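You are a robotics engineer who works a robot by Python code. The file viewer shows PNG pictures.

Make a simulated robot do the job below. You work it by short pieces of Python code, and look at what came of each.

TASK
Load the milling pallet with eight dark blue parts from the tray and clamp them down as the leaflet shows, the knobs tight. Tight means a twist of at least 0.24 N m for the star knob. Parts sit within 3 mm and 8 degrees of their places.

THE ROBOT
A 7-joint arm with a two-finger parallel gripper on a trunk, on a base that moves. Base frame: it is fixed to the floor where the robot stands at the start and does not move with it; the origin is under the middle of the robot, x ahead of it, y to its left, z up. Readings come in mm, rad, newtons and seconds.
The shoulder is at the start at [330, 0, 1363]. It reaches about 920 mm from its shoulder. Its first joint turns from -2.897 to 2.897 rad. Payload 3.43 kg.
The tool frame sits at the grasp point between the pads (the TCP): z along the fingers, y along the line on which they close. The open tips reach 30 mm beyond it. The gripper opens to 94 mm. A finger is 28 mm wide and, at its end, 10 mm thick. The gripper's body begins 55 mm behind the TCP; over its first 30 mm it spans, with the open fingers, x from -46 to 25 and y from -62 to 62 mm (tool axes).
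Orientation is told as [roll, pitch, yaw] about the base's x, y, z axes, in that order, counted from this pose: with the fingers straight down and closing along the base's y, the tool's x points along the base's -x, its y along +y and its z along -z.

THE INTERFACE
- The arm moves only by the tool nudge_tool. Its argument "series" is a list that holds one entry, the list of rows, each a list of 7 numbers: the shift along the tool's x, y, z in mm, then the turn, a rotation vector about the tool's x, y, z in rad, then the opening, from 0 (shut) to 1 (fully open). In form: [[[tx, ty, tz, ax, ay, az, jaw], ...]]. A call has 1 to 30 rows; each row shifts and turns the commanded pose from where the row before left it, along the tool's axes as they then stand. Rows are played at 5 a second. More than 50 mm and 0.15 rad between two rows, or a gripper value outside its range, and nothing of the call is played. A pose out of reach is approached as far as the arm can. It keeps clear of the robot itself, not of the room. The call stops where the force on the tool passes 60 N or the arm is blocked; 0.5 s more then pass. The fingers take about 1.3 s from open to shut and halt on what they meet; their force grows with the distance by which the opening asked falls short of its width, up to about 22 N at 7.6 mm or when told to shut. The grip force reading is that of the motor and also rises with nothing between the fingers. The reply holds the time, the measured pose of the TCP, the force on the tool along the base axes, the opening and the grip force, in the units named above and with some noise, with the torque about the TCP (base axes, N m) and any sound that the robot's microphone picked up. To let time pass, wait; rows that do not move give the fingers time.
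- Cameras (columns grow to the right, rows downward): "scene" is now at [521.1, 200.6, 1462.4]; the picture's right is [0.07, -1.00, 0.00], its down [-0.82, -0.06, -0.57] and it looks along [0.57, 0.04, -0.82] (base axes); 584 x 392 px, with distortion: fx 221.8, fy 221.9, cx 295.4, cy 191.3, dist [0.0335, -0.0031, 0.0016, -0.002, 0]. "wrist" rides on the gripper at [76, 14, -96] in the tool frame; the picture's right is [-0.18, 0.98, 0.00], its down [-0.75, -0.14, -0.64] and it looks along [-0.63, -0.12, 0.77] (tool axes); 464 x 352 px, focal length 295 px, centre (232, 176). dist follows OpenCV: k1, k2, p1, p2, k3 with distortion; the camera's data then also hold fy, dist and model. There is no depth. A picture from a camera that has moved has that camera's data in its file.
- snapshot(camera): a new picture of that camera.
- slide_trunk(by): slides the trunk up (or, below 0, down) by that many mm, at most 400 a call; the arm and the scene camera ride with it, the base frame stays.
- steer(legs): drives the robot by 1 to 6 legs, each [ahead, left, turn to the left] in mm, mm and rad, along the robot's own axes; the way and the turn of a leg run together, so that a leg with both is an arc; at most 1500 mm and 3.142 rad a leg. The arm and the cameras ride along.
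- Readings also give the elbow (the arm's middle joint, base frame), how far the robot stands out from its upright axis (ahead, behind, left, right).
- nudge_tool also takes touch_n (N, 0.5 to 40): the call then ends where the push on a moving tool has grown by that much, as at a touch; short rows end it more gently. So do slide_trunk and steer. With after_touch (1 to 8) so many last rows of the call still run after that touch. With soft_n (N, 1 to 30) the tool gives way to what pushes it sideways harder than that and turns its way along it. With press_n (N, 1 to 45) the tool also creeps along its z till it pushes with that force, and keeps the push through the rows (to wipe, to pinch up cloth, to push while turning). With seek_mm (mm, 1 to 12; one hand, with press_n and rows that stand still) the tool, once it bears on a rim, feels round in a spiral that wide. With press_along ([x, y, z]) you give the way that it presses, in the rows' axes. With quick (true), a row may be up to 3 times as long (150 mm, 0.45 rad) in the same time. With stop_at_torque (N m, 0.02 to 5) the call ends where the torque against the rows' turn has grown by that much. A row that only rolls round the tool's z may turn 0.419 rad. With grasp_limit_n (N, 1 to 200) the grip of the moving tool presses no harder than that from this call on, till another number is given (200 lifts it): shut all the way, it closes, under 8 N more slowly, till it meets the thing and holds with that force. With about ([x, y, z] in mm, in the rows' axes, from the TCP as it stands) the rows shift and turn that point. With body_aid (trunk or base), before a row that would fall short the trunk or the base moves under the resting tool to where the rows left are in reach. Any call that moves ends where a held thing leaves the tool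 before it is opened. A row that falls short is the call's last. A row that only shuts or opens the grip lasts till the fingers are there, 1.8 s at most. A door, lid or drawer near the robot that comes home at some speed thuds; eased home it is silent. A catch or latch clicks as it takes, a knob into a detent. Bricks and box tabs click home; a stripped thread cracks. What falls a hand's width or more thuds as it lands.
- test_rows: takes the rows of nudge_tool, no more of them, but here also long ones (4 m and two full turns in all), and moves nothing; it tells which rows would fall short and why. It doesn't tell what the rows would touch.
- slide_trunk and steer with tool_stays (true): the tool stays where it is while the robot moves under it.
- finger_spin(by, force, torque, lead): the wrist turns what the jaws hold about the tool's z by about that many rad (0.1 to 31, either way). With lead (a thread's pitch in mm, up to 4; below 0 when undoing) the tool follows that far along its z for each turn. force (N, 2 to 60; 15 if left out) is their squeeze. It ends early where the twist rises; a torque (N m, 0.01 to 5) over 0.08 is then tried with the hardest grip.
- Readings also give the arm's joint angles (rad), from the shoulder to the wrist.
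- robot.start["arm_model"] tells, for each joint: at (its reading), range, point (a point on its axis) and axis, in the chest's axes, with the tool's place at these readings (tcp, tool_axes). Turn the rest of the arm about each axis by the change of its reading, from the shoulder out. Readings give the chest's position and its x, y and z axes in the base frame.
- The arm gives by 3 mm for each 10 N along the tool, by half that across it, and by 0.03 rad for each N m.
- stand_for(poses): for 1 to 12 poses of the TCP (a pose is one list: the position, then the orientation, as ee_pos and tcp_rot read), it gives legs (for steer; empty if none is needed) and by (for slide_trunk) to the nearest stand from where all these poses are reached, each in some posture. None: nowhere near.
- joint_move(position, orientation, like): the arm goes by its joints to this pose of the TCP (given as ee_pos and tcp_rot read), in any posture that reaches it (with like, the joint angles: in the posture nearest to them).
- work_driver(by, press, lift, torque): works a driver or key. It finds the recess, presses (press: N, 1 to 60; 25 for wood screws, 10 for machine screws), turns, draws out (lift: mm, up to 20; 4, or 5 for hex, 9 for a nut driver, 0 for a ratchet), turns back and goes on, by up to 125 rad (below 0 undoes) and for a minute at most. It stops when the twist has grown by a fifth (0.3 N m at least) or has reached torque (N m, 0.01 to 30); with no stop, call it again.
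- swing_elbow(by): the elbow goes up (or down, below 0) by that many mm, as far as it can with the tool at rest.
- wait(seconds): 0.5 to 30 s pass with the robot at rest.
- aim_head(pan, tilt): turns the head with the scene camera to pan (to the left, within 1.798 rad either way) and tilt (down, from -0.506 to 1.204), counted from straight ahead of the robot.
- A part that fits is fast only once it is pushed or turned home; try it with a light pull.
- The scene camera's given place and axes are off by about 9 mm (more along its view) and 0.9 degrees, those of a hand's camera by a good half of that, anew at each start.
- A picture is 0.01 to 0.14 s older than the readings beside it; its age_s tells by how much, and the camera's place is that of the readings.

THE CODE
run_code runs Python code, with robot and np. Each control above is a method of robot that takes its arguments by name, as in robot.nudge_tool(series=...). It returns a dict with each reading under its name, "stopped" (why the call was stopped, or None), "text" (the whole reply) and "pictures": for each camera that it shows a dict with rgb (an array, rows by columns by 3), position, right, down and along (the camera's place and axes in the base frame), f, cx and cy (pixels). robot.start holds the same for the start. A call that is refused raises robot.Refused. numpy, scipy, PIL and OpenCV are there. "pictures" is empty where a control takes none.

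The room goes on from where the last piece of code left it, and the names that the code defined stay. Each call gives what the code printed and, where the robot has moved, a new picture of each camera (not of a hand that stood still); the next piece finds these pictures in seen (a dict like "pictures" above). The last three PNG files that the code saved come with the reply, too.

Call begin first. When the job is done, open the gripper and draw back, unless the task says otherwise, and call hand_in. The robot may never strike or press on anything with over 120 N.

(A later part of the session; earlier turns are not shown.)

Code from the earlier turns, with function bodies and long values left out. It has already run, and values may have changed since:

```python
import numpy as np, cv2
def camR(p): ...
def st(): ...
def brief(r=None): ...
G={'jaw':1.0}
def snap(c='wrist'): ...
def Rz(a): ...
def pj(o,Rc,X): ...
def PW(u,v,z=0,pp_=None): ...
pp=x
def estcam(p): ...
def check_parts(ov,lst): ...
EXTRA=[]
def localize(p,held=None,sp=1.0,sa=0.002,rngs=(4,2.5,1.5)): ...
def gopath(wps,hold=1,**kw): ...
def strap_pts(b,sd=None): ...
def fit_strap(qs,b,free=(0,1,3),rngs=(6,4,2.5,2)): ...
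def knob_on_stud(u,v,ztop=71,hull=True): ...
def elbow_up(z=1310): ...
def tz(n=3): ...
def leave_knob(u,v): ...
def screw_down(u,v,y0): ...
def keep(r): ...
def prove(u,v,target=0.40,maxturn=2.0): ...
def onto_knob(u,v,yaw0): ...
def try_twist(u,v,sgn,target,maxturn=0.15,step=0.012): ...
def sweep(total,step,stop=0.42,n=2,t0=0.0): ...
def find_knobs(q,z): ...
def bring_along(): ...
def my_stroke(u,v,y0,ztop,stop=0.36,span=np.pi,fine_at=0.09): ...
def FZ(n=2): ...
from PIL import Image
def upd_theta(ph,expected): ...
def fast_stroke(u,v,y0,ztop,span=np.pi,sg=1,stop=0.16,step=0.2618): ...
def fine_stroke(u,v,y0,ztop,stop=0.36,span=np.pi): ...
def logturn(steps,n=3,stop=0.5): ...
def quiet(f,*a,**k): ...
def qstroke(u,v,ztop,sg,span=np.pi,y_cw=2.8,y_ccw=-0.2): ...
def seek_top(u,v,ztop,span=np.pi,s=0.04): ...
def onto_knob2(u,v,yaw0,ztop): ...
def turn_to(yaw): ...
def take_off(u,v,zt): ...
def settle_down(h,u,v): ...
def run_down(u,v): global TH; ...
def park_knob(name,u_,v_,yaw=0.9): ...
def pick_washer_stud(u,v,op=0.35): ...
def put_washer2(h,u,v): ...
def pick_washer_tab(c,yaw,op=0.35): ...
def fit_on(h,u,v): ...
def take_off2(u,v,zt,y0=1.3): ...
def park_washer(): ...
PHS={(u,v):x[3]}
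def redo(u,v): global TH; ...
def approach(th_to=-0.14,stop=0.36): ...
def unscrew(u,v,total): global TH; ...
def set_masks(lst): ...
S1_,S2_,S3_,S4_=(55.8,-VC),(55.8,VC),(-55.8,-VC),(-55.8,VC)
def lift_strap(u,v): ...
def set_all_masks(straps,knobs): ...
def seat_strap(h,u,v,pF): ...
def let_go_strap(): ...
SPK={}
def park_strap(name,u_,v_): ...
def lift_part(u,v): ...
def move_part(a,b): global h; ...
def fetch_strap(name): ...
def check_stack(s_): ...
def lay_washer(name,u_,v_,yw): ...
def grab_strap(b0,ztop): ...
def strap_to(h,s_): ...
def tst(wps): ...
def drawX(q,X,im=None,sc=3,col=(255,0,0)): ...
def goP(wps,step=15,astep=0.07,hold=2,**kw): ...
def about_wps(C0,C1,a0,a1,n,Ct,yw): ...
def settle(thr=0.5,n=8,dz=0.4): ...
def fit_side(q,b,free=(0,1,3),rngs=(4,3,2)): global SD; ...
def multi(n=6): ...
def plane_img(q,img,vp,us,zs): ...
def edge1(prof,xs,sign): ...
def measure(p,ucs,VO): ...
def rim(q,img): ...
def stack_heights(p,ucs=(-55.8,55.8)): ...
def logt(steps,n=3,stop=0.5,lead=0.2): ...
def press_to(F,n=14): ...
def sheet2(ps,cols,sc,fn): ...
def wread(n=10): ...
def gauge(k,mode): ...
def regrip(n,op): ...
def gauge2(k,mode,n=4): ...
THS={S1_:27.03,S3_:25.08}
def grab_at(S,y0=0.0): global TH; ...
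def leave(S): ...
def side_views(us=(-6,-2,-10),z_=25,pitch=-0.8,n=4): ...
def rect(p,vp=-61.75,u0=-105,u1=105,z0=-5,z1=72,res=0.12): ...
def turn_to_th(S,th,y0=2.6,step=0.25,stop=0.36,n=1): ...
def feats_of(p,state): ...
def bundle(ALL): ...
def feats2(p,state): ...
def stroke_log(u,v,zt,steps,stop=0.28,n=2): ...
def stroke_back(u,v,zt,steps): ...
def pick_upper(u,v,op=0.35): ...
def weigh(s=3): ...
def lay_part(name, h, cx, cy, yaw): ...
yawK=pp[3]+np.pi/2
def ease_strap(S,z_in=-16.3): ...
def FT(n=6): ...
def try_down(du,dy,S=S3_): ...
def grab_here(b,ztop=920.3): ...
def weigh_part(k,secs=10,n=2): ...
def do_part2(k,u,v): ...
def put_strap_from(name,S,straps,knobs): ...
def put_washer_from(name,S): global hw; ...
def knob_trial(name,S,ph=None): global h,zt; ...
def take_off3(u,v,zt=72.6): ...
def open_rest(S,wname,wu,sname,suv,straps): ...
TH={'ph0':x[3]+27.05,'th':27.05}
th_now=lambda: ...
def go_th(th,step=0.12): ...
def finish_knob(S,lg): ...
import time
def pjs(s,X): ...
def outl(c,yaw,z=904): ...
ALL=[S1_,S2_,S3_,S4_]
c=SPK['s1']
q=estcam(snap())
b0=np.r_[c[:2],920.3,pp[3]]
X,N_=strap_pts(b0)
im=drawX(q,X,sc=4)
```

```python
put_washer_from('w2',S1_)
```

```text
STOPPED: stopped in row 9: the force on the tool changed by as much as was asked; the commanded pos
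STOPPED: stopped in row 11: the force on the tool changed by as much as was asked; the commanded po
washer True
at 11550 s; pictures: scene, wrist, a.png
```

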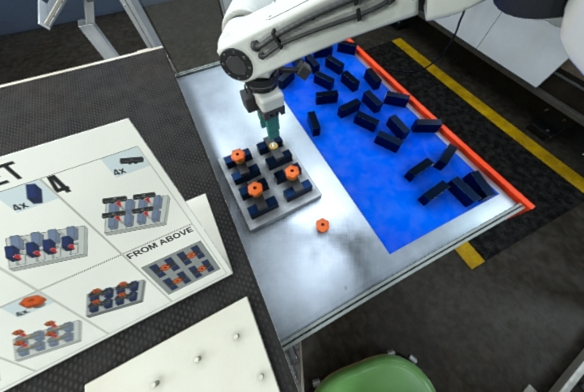

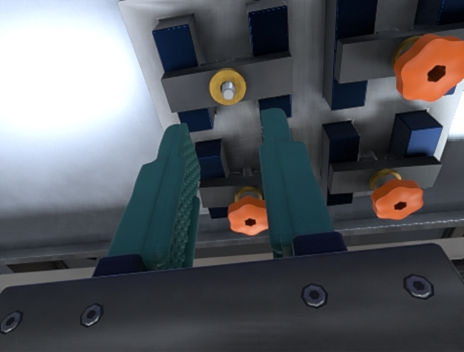

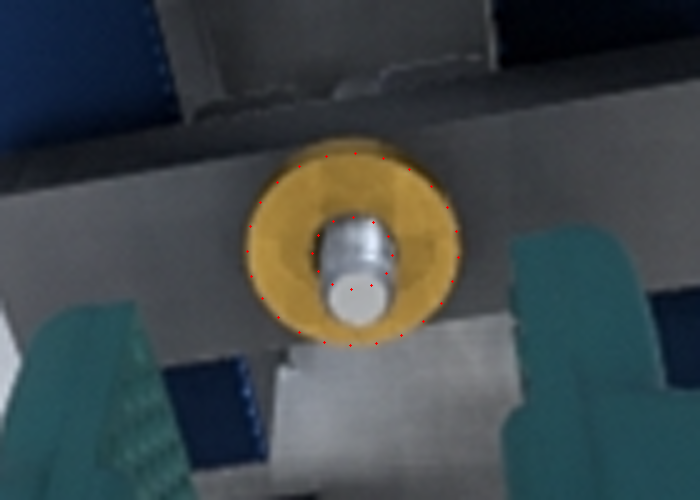

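```python
lg=knob_trial('k1',S1_)
```

```text
STOPPED: stopped in row 7: the force on the tool changed by as much as was asked; the commanded pos
True
knob top [-0.045 -0.053 67.852] bottom 41.35 phase 0.739 62 0.32 | tool [-0.061  0.469 81.925] yaw 2.83 61 0.27
knob top [-0.042 -0.048 67.828] bottom 41.33 phase 0.741 62 0.34 | tool [-0.369 -0.326 84.457] yaw 2.826 63 0.25
  24.19:0.04 24.31:0.06 24.43:0.02 24.55:0.06 24.67:0.06 24.79:0.08 24.85:0.07 24.91:0.06 25.03:0.06 25.15:0.06 25.27:0.10 25.33:0.08 25.39:0.14 25.42:0.08 25.48:0.09 25.54:0.10 25.57:0.09
  side 2.4 Fz 0.1
{'ph0': np.float64(0.7277463217904184), 'th': np.float64(25.57202667465864)} 1.329 14:21
at 11683 s; pictures: scene, wrist
```

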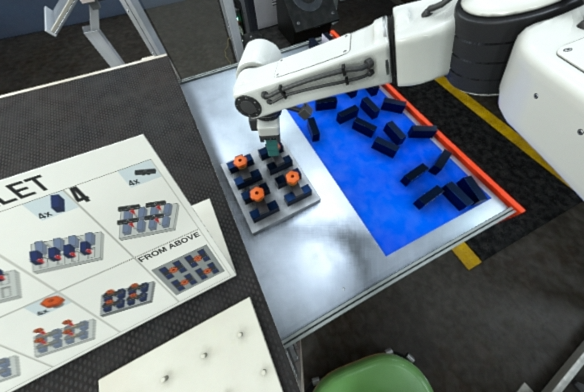

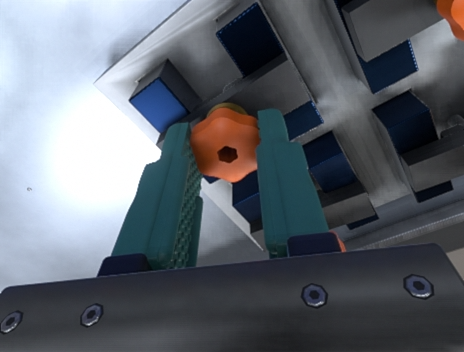

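```python
finish_knob(S1_,lg); set_all_masks(ALL,ALL); print(TH)
```

```text
25.69:0.16(0) 25.81:0.15(0) 25.93:0.15(0) 26.05:0.18(0) 26.17:0.18(0) 26.29:0.17(0) 26.41:0.17(1) 26.53:0.20(0) 26.65:0.17(0) 26.77:0.23(-1) 26.89:0.27(0) 26.91:0.22(0) 26.93:0.21(-1) 26.95:0.23(-1) 26.97:0.22(0) 26.99:0.17(1) 27.01:0.25(-1) 27.03:0.25(0) 27.05:0.57(0)
  side 3.7 w 30.7
held 0.51 30.7
left at 27.028 top 67.1
{'ph0': np.float64(0.7277463217904184), 'th': np.float64(27.028161441999156)}
at 11704 s; pictures: scene, wrist
```

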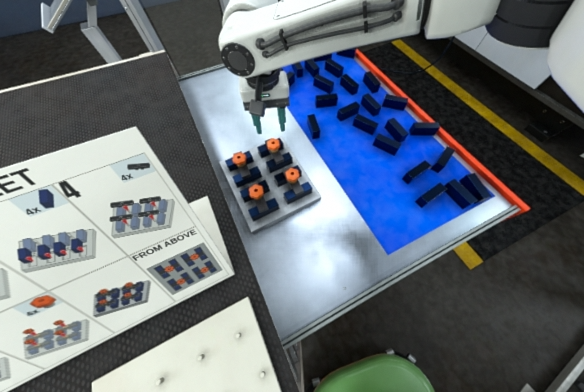

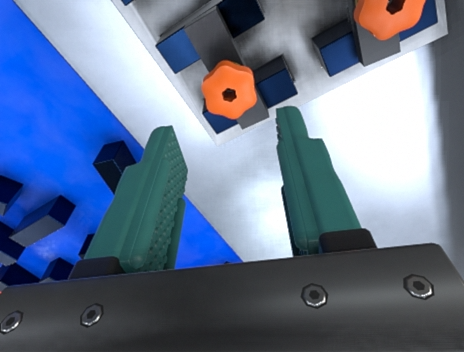

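```python
print(st().get('head pan, tilt'))
r=robot.aim_head(pan=0.75,tilt=1.0); ims=[robot.snapshot(camera='scene')['pictures']['scene']['rgb'].astype(float) for i in range(4)]
a=np.mean(ims,0).astype(np.uint8)
Image.fromarray(cv2.resize(a,None,fx=3,fy=3,interpolation=cv2.INTER_CUBIC)).save('a.png')
import os; print([f for f in os.listdir('.') if f.endswith('.png')])
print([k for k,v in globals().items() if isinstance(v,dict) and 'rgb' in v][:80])
```

```text
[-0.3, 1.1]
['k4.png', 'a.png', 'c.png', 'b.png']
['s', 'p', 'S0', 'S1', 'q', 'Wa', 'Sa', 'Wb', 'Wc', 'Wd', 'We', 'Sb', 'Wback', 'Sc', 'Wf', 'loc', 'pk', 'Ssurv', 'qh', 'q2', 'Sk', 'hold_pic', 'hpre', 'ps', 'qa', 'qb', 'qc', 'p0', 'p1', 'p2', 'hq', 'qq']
at 11706 s; pictures: scene, wrist, a.png
```

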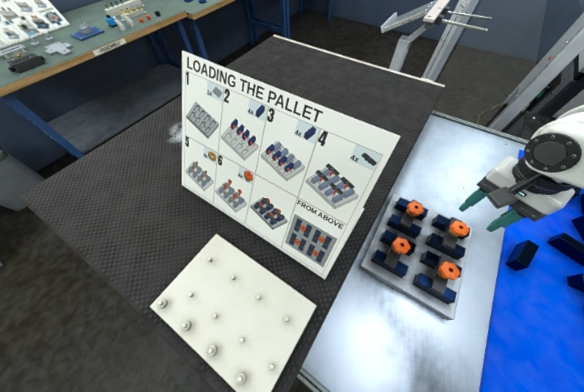

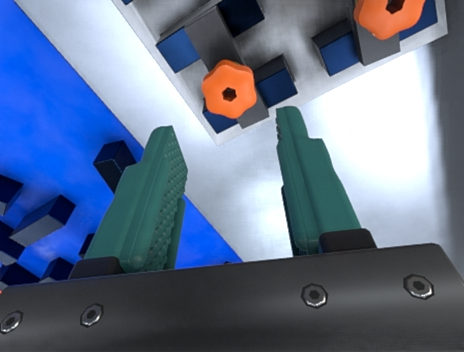

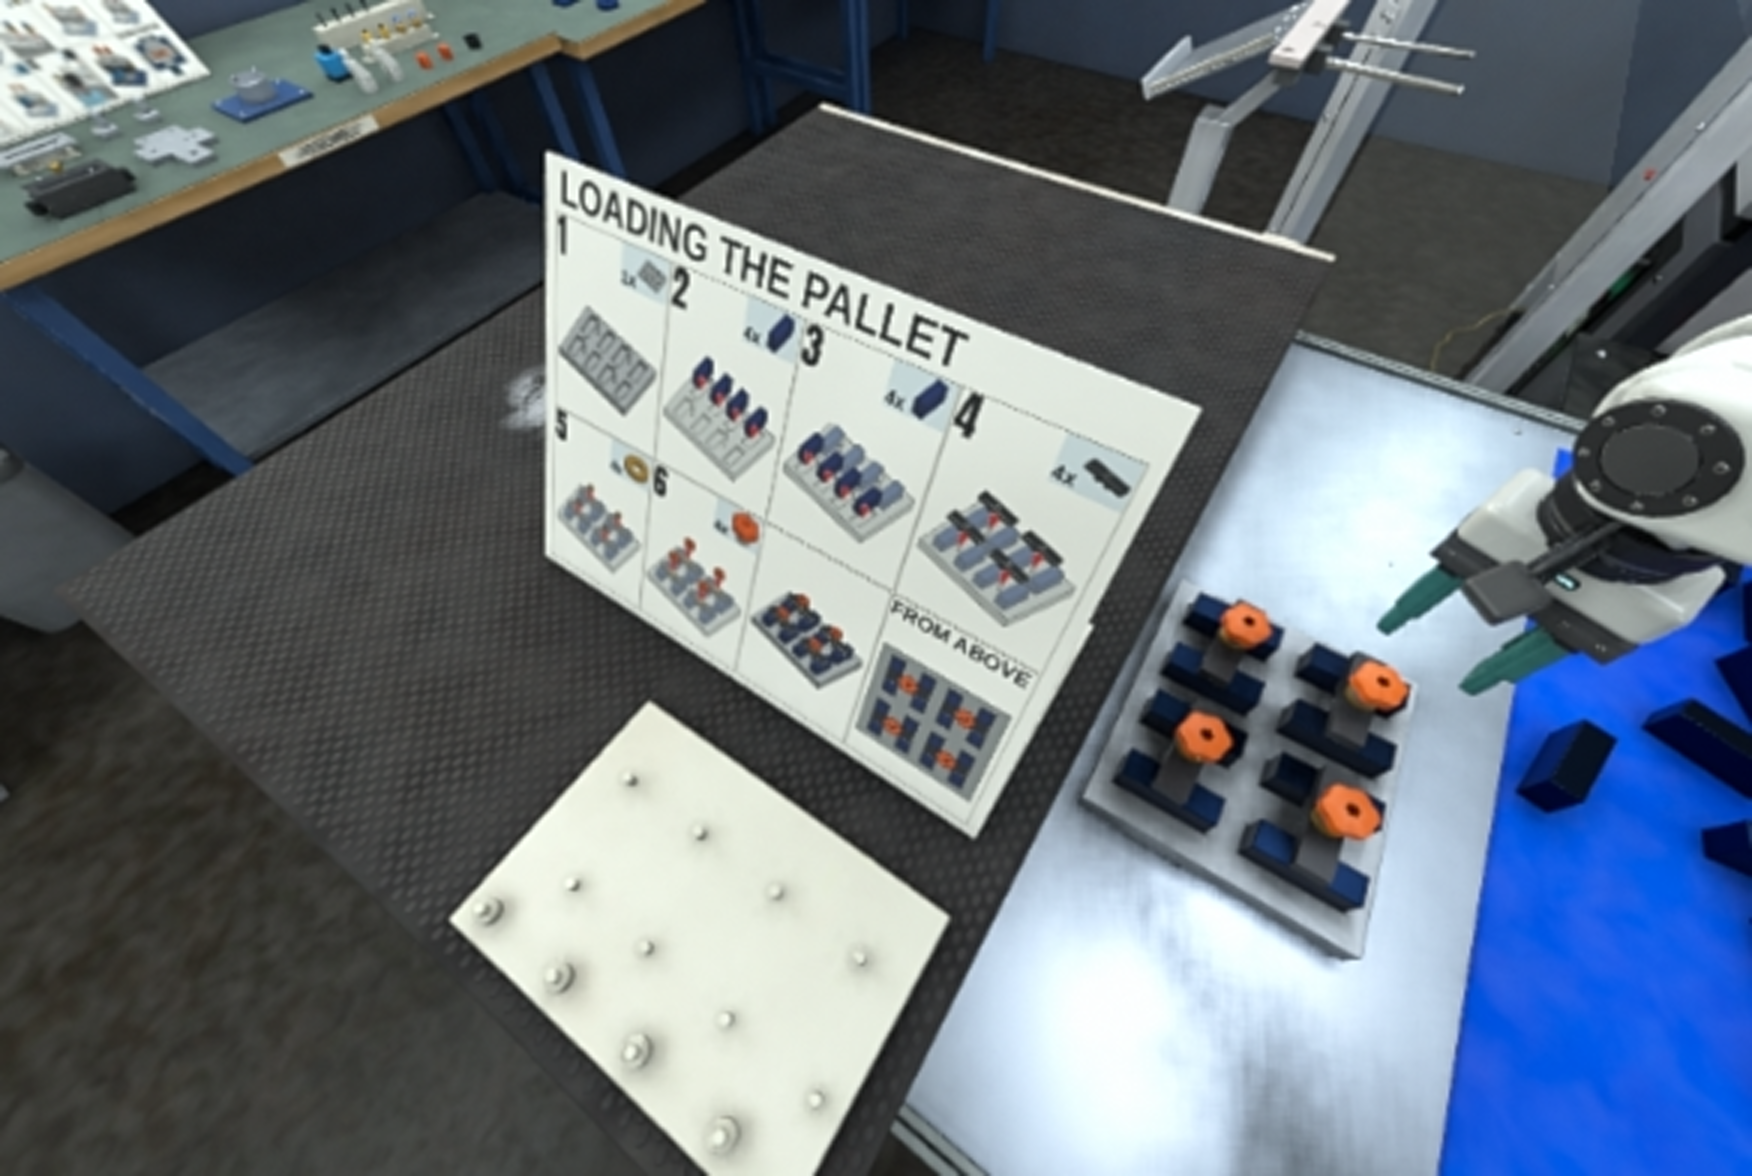

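```python
robot.aim_head(pan=-0.3,tilt=1.1)
print(PHS)
brief()
```

```text
{(55.8, -49.9): np.float64(0.9267212109028053), (55.8, 49.9): np.float64(0.6582017976543701), (-55.8, 49.9): np.float64(0.959161288096127), (-55.8, -49.9): np.float64(0.9810408659844804)}
t 11703.9 pos [1324.7, 58.4, 1073.8] rot [0.0, -0.001, -0.16] F [0.4, 0.2, -0.2] T [0.01, -0.01, 0.0] w 46.6 g 0.0 q [0.417, 1.609, -1.89, 1.569, 1.607, -1.251, 1.292] elb [1100.5, -182.7, 1380.4]
at 11707 s; pictures: scene, wrist
```

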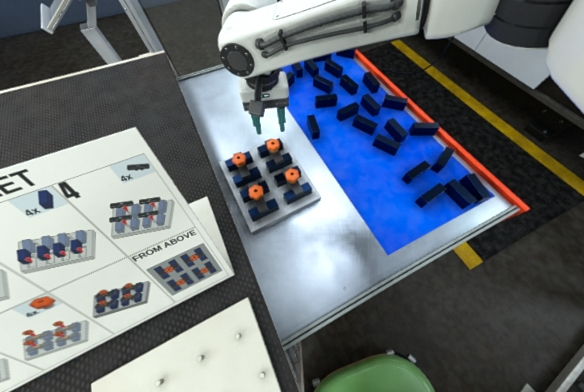

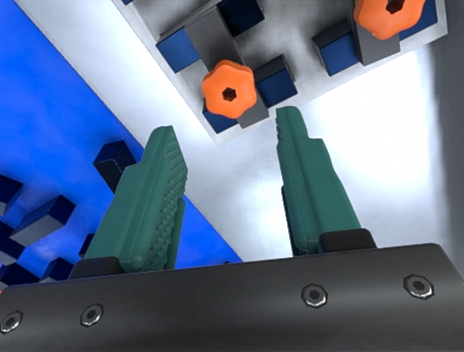

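```python
print(THS); G['jaw']=0.8; QS={}
for S in [S1_,S2_,S4_,S3_]:
    gopath([(PW(S[0],S[1],122),pp[3]+0.6)],hold=3); elbow_up()
    q,x,loc=knob_on_stud(S[0],S[1],67.3); QS[S]=[q]
    gopath([(PW(S[0],S[1],122),yawK)],hold=3)
    q,x,loc=knob_on_stud(S[0],S[1],67.3); QS[S].append(q)
Image.fromarray(np.vstack([np.hstack([cv2.resize(QS[S][i]['rgb'][:270],None,fx=1.5,fy=1.5,interpolation=cv2.INTER_CUBIC) for i in (0,1)]) for S in QS])).save('a.png')
```

```text
{(55.8, -49.9): np.float64(27.028161441999156), (-55.8, -49.9): np.float64(26.98015720235948), (-55.8, 49.9): np.float64(27.098185497836255)}
knob top [-0.062  0.15  67.401] bottom 40.9 phase 0.924 63 0.24 | tool [  1.176   2.115 122.726] yaw 0.804 41 0.35
knob top [-0.309  0.063 67.663] bottom 41.16 phase 0.93 65 0.09 | tool [  0.203   2.554 119.946] yaw 1.775 54 0.24
knob top [ 0.272 -0.757 67.981] bottom 41.48 phase 0.697 62 0.18 | tool [ -0.433   2.388 122.812] yaw 0.792 23 0.26
knob top [-0.124  0.026 68.533] bottom 42.03 phase 0.702 62 0.08 | tool [ -0.604   1.871 122.261] yaw 1.777 25 0.17
knob top [-0.1    0.249 67.746] bottom 41.25 phase 0.947 63 0.26 | tool [ -0.914   1.11  121.15 ] yaw 0.797 34 0.42
knob top [-0.236  0.044 68.562] bottom 42.06 phase 0.957 66 0.15 | tool [  1.087   0.163 122.123] yaw 1.77 26 0.33
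knob top [-0.116  0.28  66.378] bottom 39.88 phase 0.968 64 0.3 | tool [ -0.635   0.422 120.71 ] yaw 0.8 57 0.38
knob top [-0.449  0.089 67.075] bottom 40.57 phase 0.972 65 0.17 | tool [ -0.001   1.45  121.665] yaw 1.772 48 0.24
at 11730 s; pictures: scene, wrist, a.png
```

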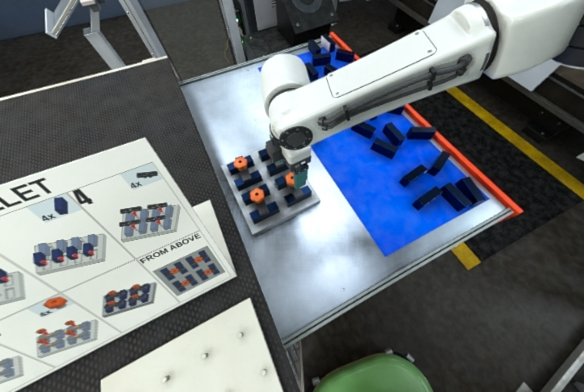

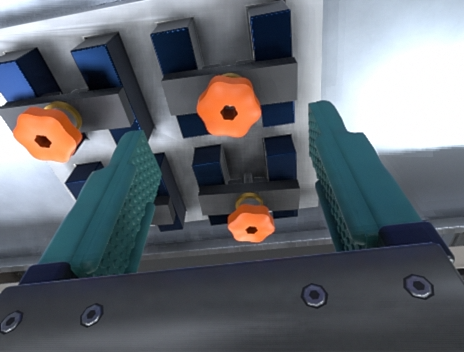

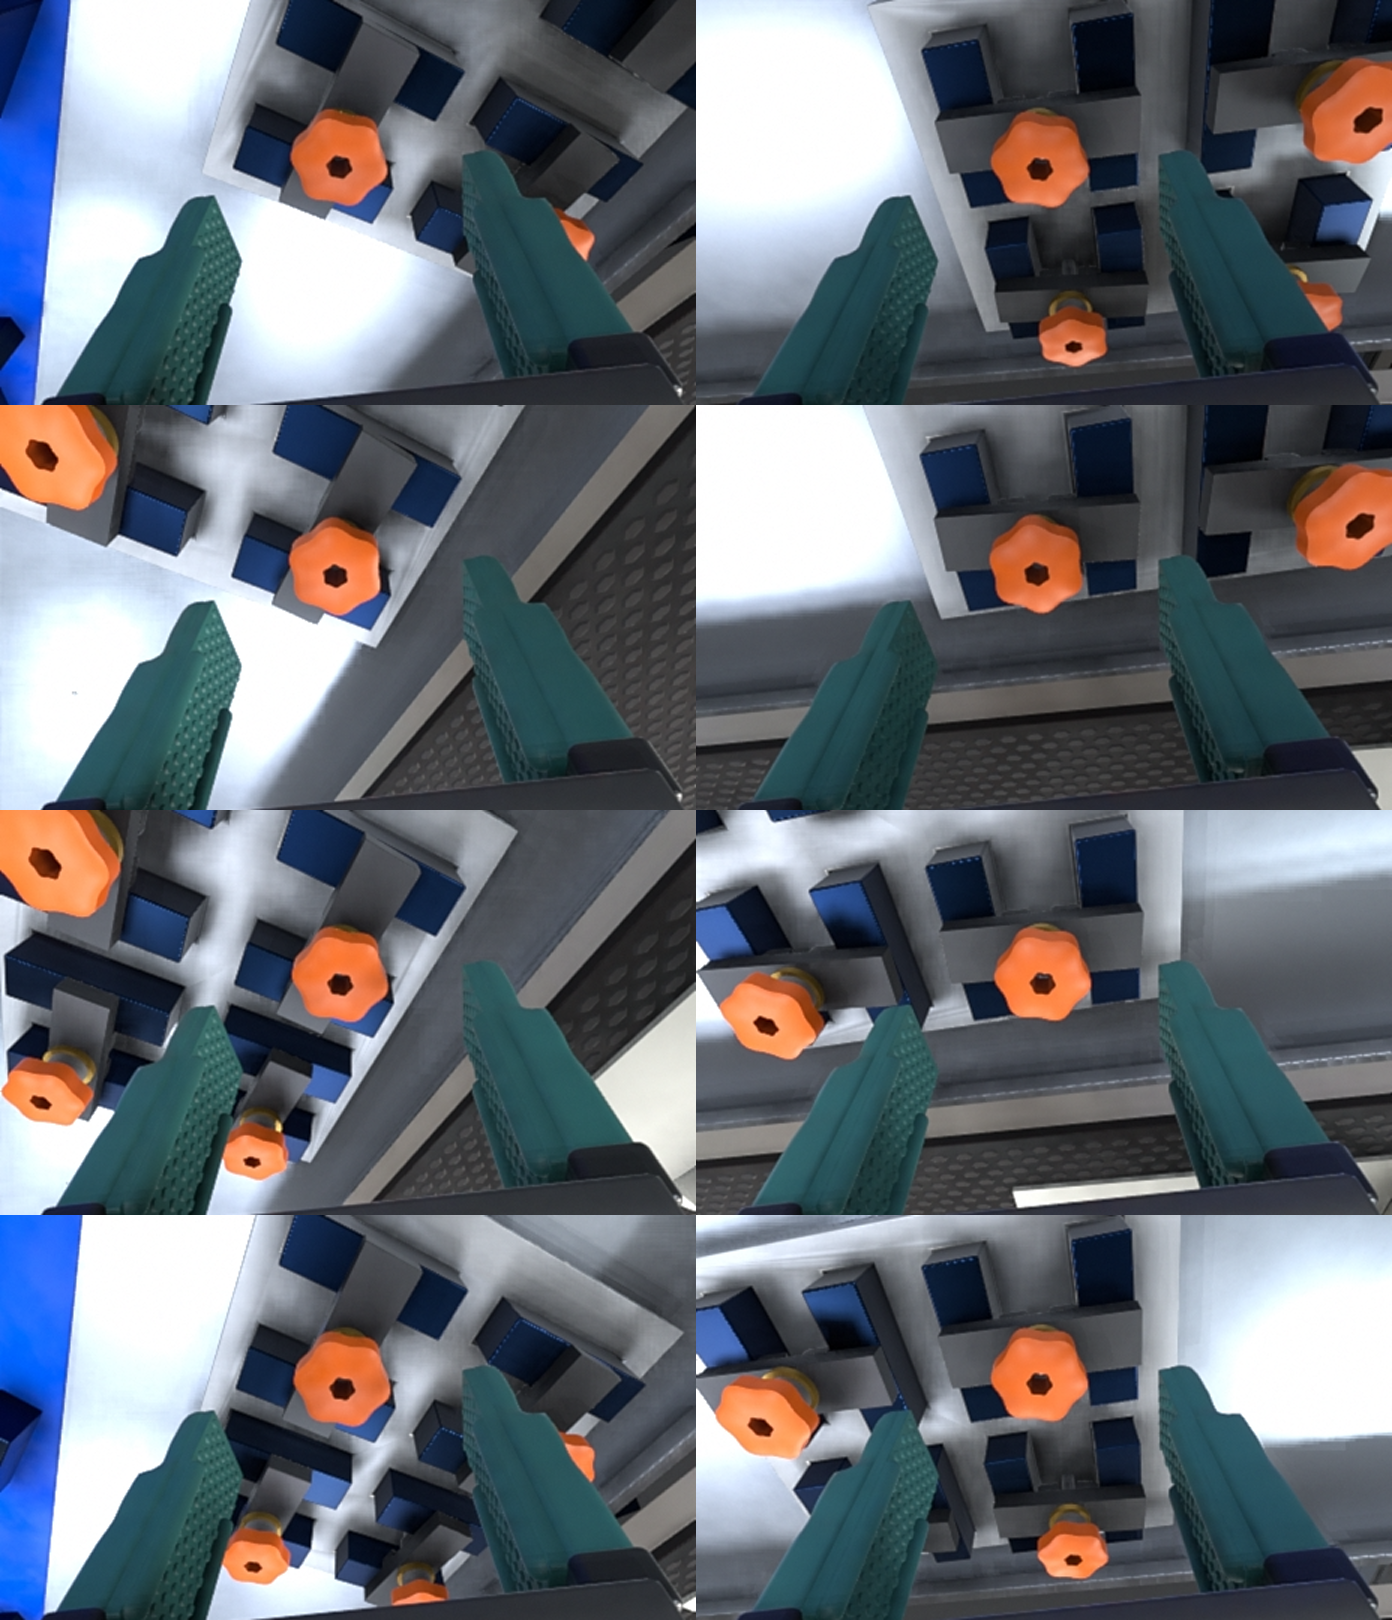

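```python
saveE=list(EXTRA)
def strap_yaws(QS):
    out=[]
    for S in QS:
        EXTRA[:]=[]
        res=[]
        for y0 in (0.0,-0.08,0.08):
            try:
                b,n,m=fit_strap(QS[S],np.r_[PW(S[0],S[1],38.0),pp[3]+y0],free=(0,1,2,3),rngs=(5,3,2,2))
                res.append((n,b,m))
            except Exception as e: pass
        for n,b,m in res: print(S,(Rz(pp[3]).T@(b[:3]-PW(S[0],S[1],0))).round(2),'yaw',round(b[3]-pp[3],3),n,round(m,2))
        n,b,m=max(res,key=lambda t:t[0]-20*t[2])
        out.append(np.hstack([drawX(q,strap_pts(b)[0],sc=3)[0:560,350:1050] for q in QS[S]]))
    EXTRA[:]=saveE
    Image.fromarray(np.vstack(out[:2])).save('a.png'); Image.fromarray(np.vstack(out[2:])).save('b.png')
strap_yaws(QS)
```

```text
(55.8, -49.9) [ 0.07  0.52 38.11] yaw -0.041 66 0.26
(55.8, -49.9) [ 0.07  0.52 38.11] yaw -0.041 66 0.26
(55.8, -49.9) [ 0.36 -1.02 37.27] yaw 0.014 48 0.41
(55.8, 49.9) [-0.3  -0.76 38.39] yaw -0.085 68 0.6
(55.8, 49.9) [-0.3  -0.76 38.39] yaw -0.085 68 0.6
(55.8, 49.9) [-0.29 -0.71 38.35] yaw -0.085 69 0.55
(-55.8, 49.9) [-0.16 -0.07 38.41] yaw -0.074 62 0.24
(-55.8, 49.9) [-0.16 -0.07 38.41] yaw -0.074 62 0.24
(-55.8, 49.9) [-0.16 -0.06 38.42] yaw -0.074 60 0.2
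(-55.8, -49.9) [-1.24  0.25 37.31] yaw -0.039 71 0.27
(-55.8, -49.9) [-1.24  0.25 37.31] yaw -0.039 71 0.27
(-55.8, -49.9) [-1.24  0.25 37.31] yaw -0.039 71 0.27
at 11730 s; pictures: a.png, b.png
```

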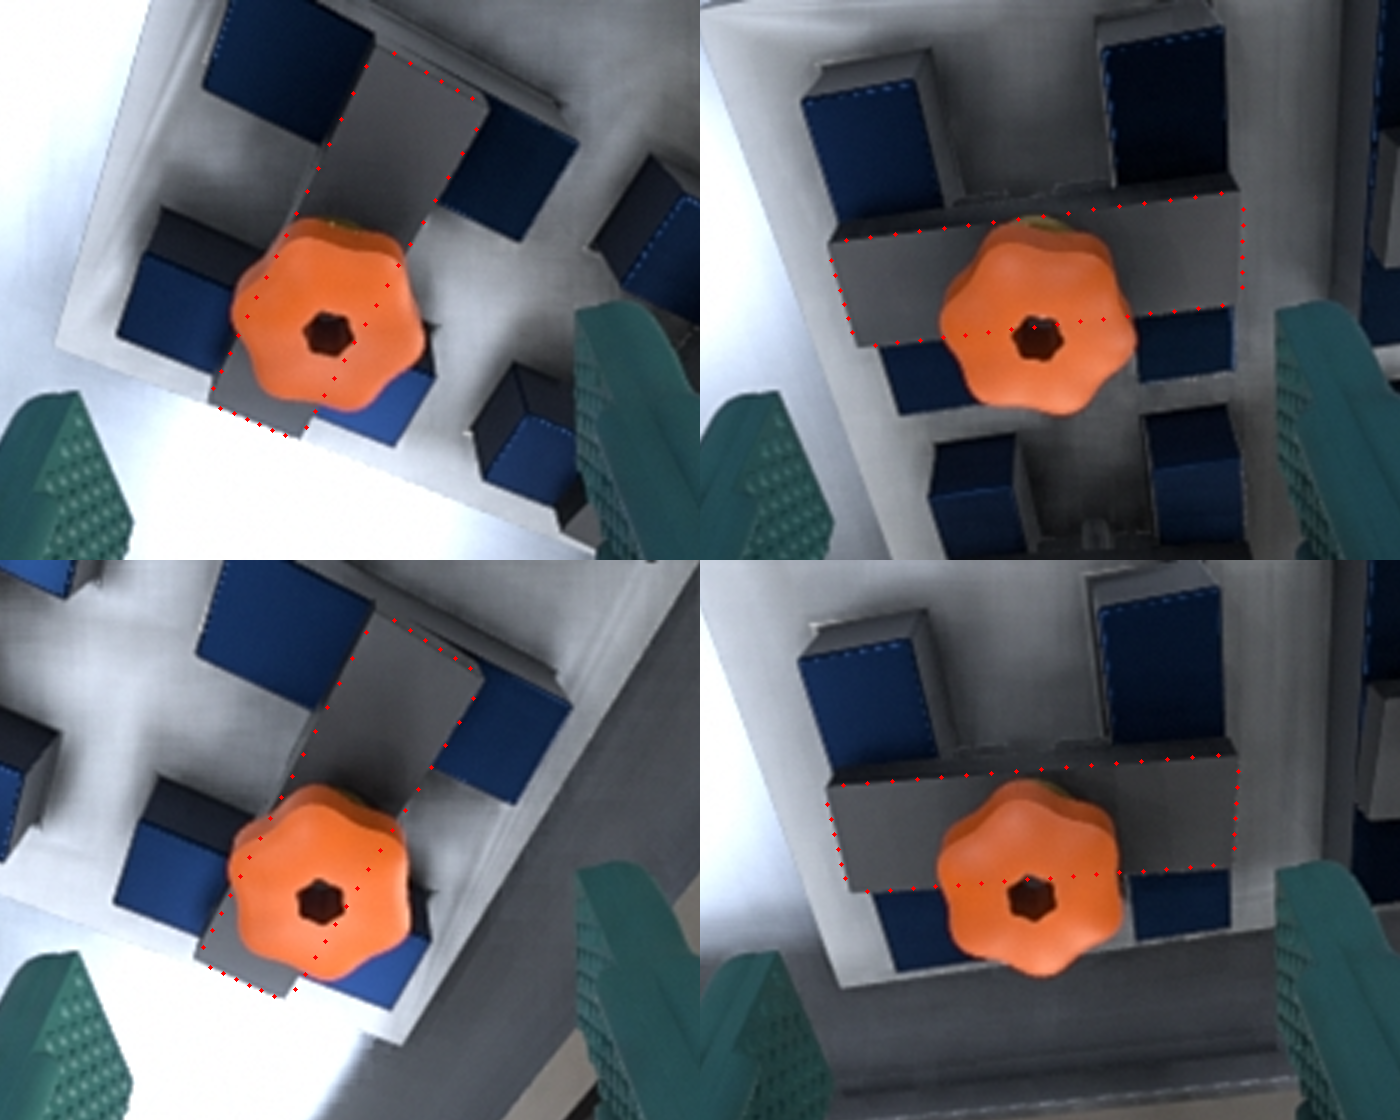

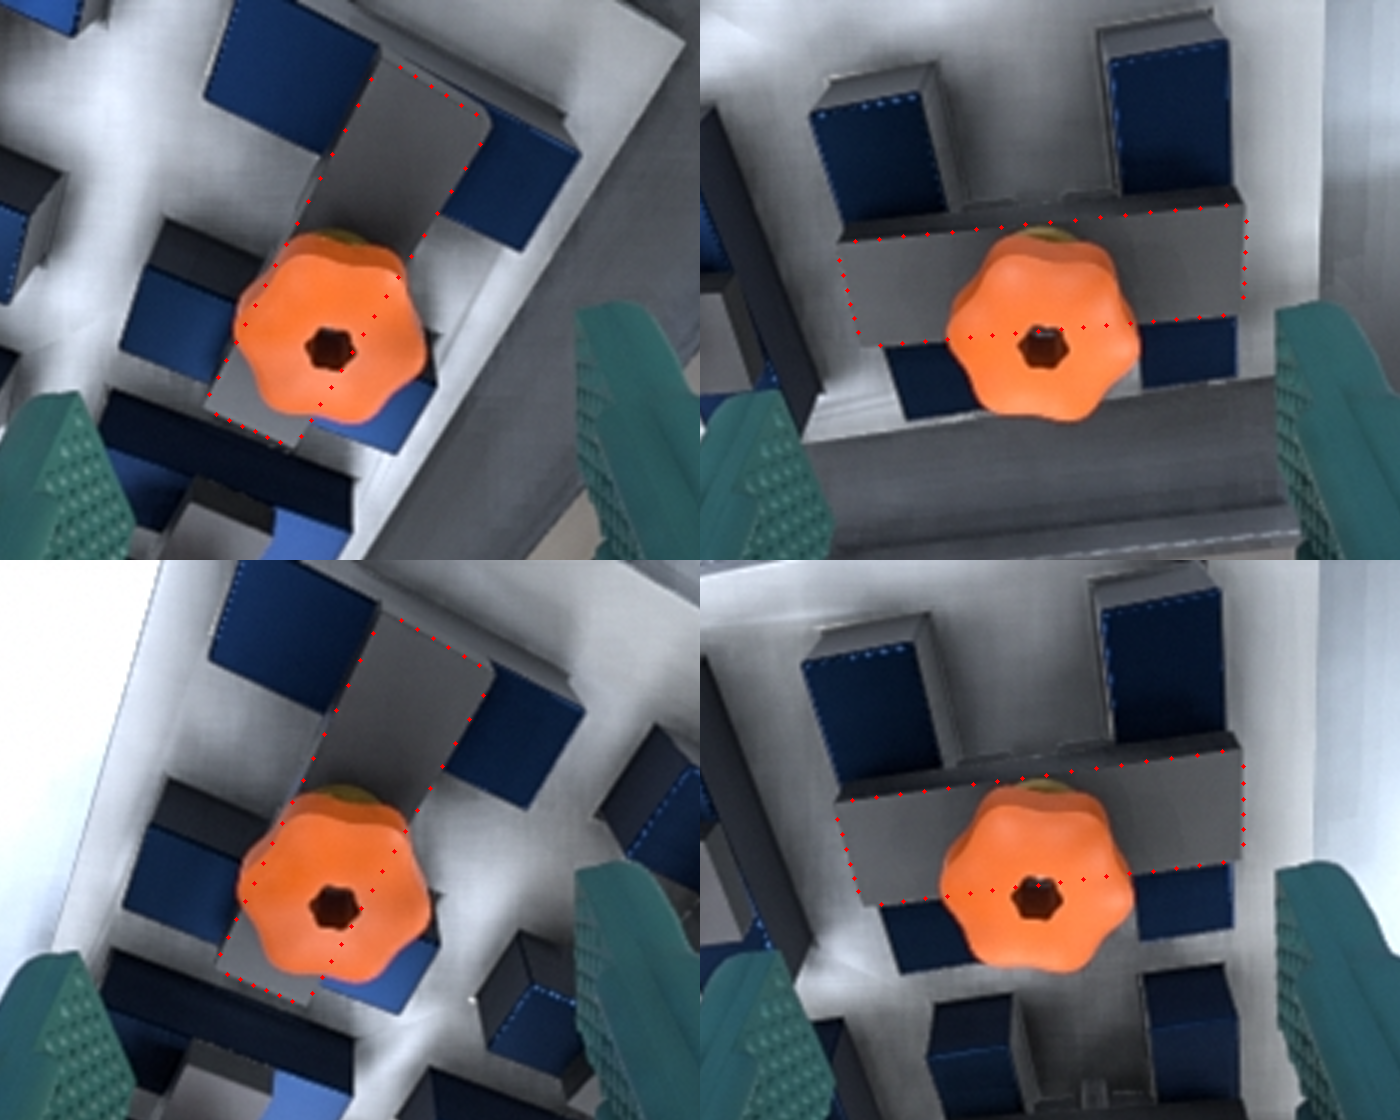

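```python
THS[S2_]=27.05; PHS[S2_]=0.70
grab_at(S2_,1.0)
lg=logt([0.015]*20,n=2,stop=0.36); print('held',round(tz(4),2),st()['width']); leave(S2_); print(PHS[S2_])
```

```text
(55.8, 49.9) top 67.6 theta 27.039 yaw 0.71
  27.05:0.14(0) 27.07:0.22(0) 27.08:0.17(0) 27.10:0.17(1) 27.11:0.17(0) 27.13:0.45(0)
  side 3.1 w 30.6
held 0.42 30.6
left at 27.088 top 67.63
0.6621198705620218
at 11750 s; pictures: scene, wrist
```

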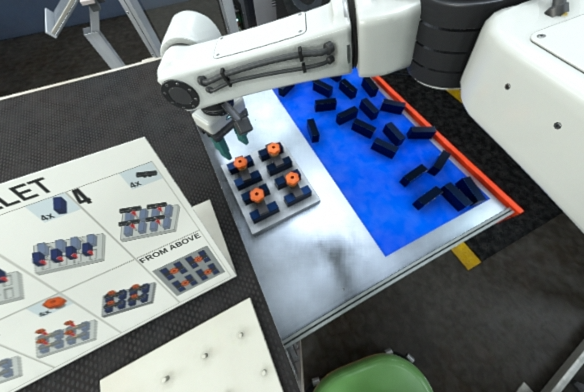

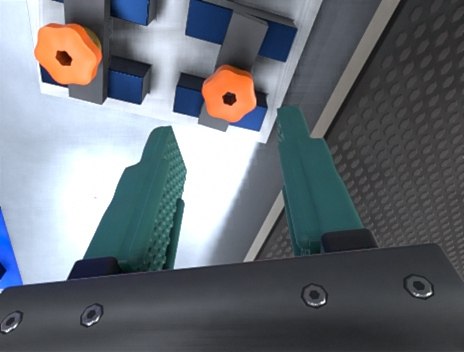

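```python
G['jaw']=1.0; OV=[]
for (u_,v_,y_) in [(55.8,-20,yawK),(0,-20,yawK),(-55.8,-20,yawK),(-55.8,-45,pp[3]),(30,-45,pp[3])]:
    gopath([(PW(u_,v_,150),y_)],hold=3); OV.append(localize(snap(),sp=1.5)); print(OV[-1]['n'],round(OV[-1]['m'],2),np.round(OV[-1]['dx'],2),np.round(OV[-1]['da'],4))
check_parts(OV,[(u_,v_) for v_ in (-49.9,49.9) for u_ in (-85.8,-25.9,25.9,85.8)])
ims=[]
for q in (OV[1],OV[4]):
    im=cv2.resize(q['rgb'][:270],None,fx=3,fy=3,interpolation=cv2.INTER_CUBIC)
    for v_ in (-49.9,49.9):
        for u_ in (-85.8,-25.9,25.9,85.8):
            X=np.array([PW(u_+a*11.5,v_+b*36.7,25.5) for a,b in [(-1,-1),(1,-1),(1,1),(-1,1)]]); U=pj(q['position'],camR(q),X); cv2.polylines(im,[((U+.5)*3).astype(np.int32)],True,(255,255,0),1)
    ims.append(im)
Image.fromarray(np.vstack(ims)).save('a.png')
gopath([((1200,-130,1110),0.6),((1150,-260,1110),0.6)],hold=4); brief()
```

```text
40 0.28 [-0.77  1.66 -0.52] [ 0.    -0.001  0.001]
44 0.29 [ 0.19  1.59 -0.34] [ 0.    -0.001  0.002]
53 0.3 [ 0.07  1.02 -0.67] [0.001 0.    0.003]
79 0.33 [ 1.79  0.92 -0.75] [-0.     0.     0.003]
50 0.26 [-0.04  1.13 -1.8 ] [0.    0.    0.001]
(-85.8, -49.9) [-0.243  0.509 26.317] 0.0059 40 0.28
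(-25.9, -49.9) [ 0.182 -0.404 25.84 ] 0.0006 53 0.18
(25.9, -49.9) [ 0.229  0.346 25.839] -0.0027 72 0.22
(85.8, -49.9) [ 0.045 -0.4   25.804] -0.0101 63 0.16
(-85.8, 49.9) [-0.014  0.331 26.181] -0.0087 41 0.36
(-25.9, 49.9) [ 0.638 -0.42  25.642] -0.0027 50 0.25
(25.9, 49.9) [-0.287 -0.112 26.078] -0.004 86 0.24
(85.8, 49.9) [-0.14  -1.093 26.142] -0.0023 42 0.12
t 11765.2 pos [1150.3, -261.0, 1108.9] rot [-0.002, -0.002, 0.6] F [0.0, 1.0, -0.3] T [0.0, -0.01, 0.02] w 93.7 g 0.1 q [1.379, 1.566, -1.775, 2.168, 1.447, -1.403, 0.195] elb [851.6, -422.1, 1374.5]
at 11765 s; pictures: scene, wrist, a.png
```

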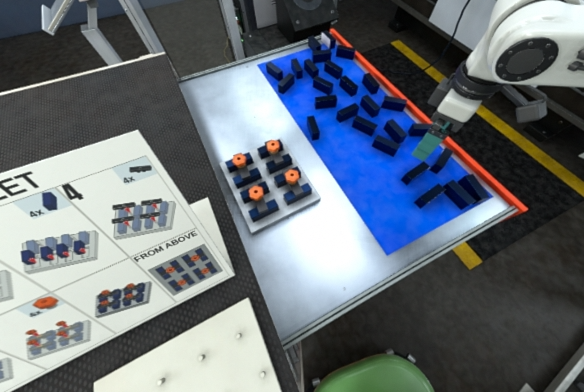

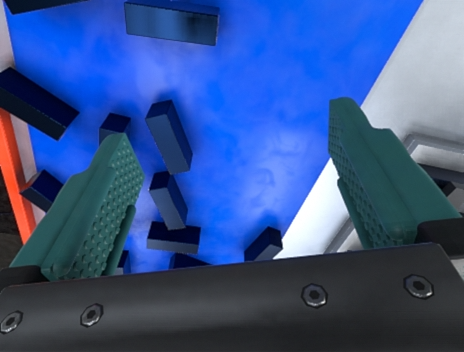

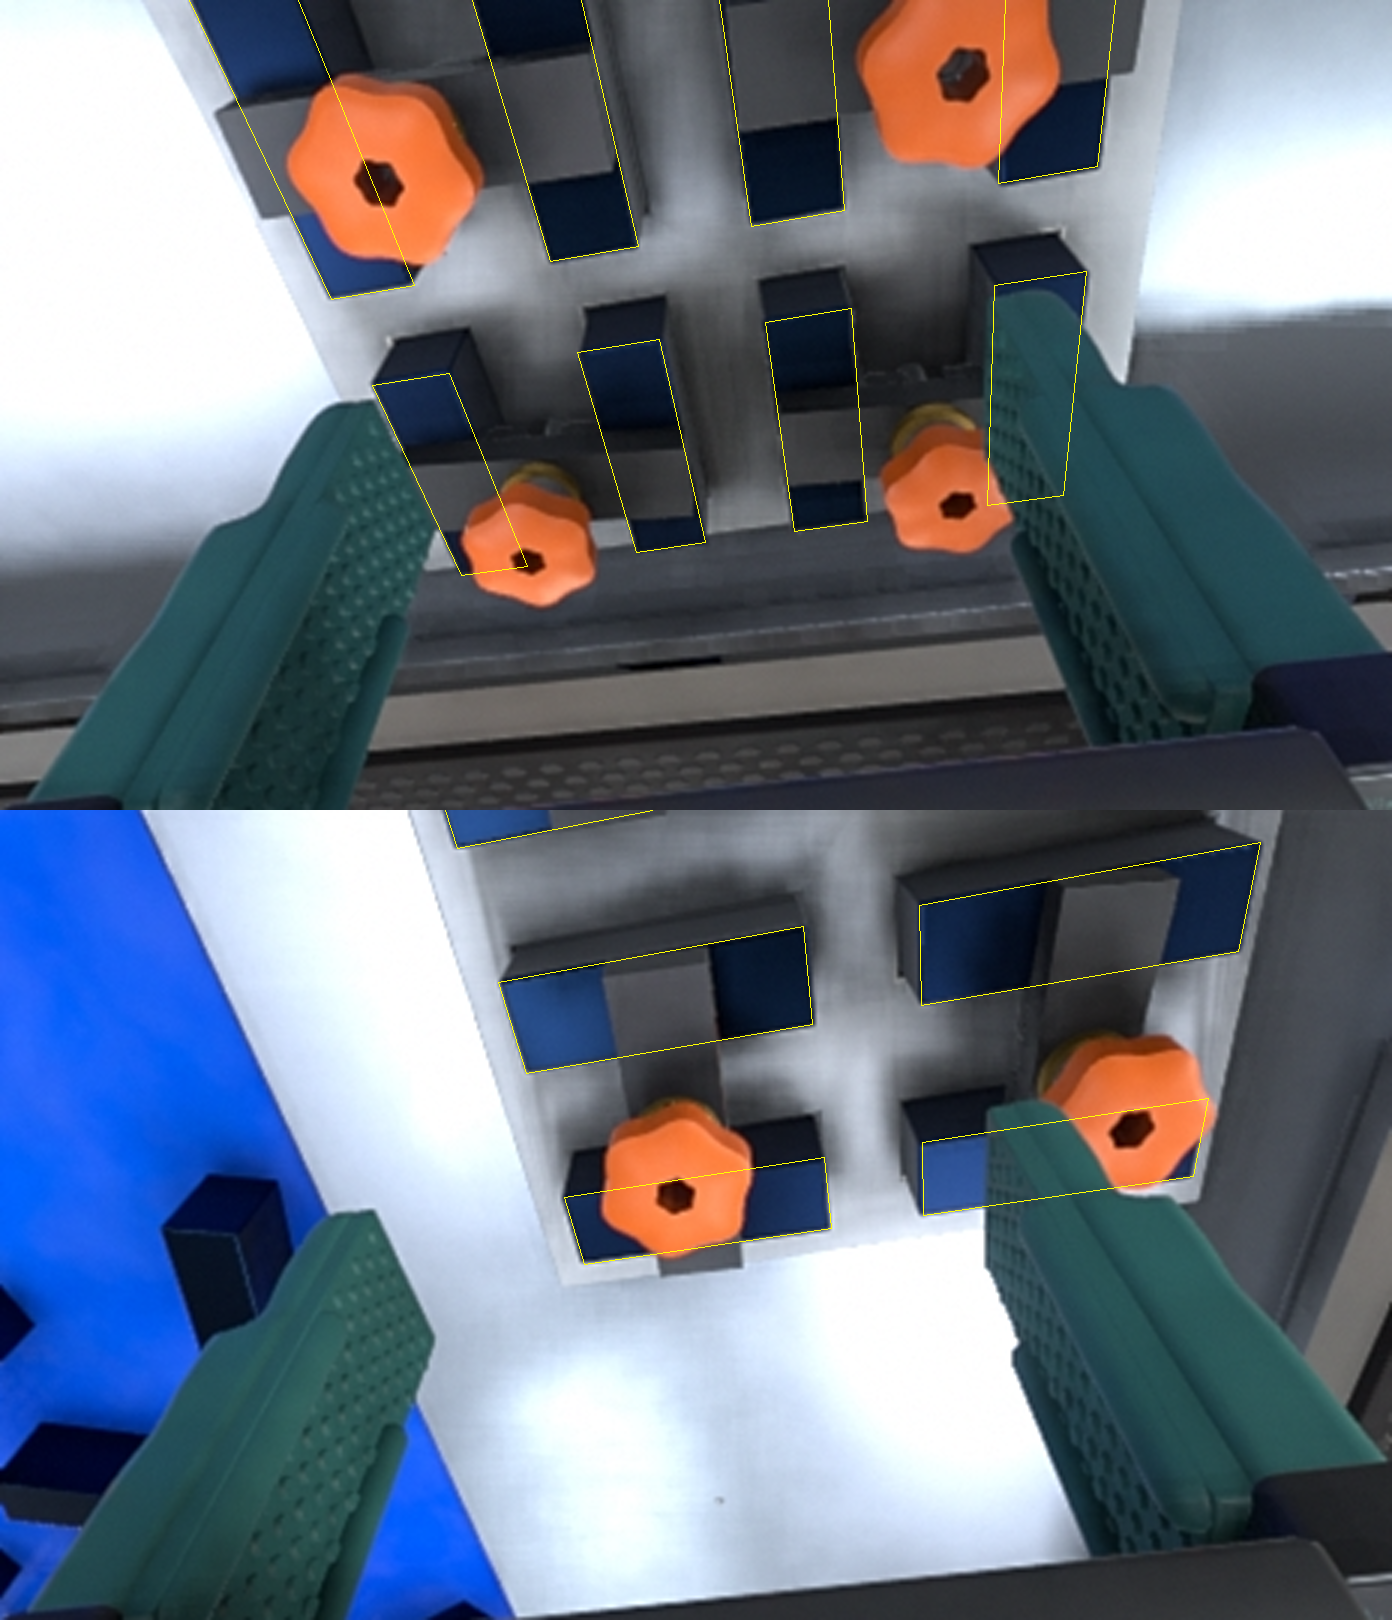

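Request:
hand_in()

```text
Handed in.
```

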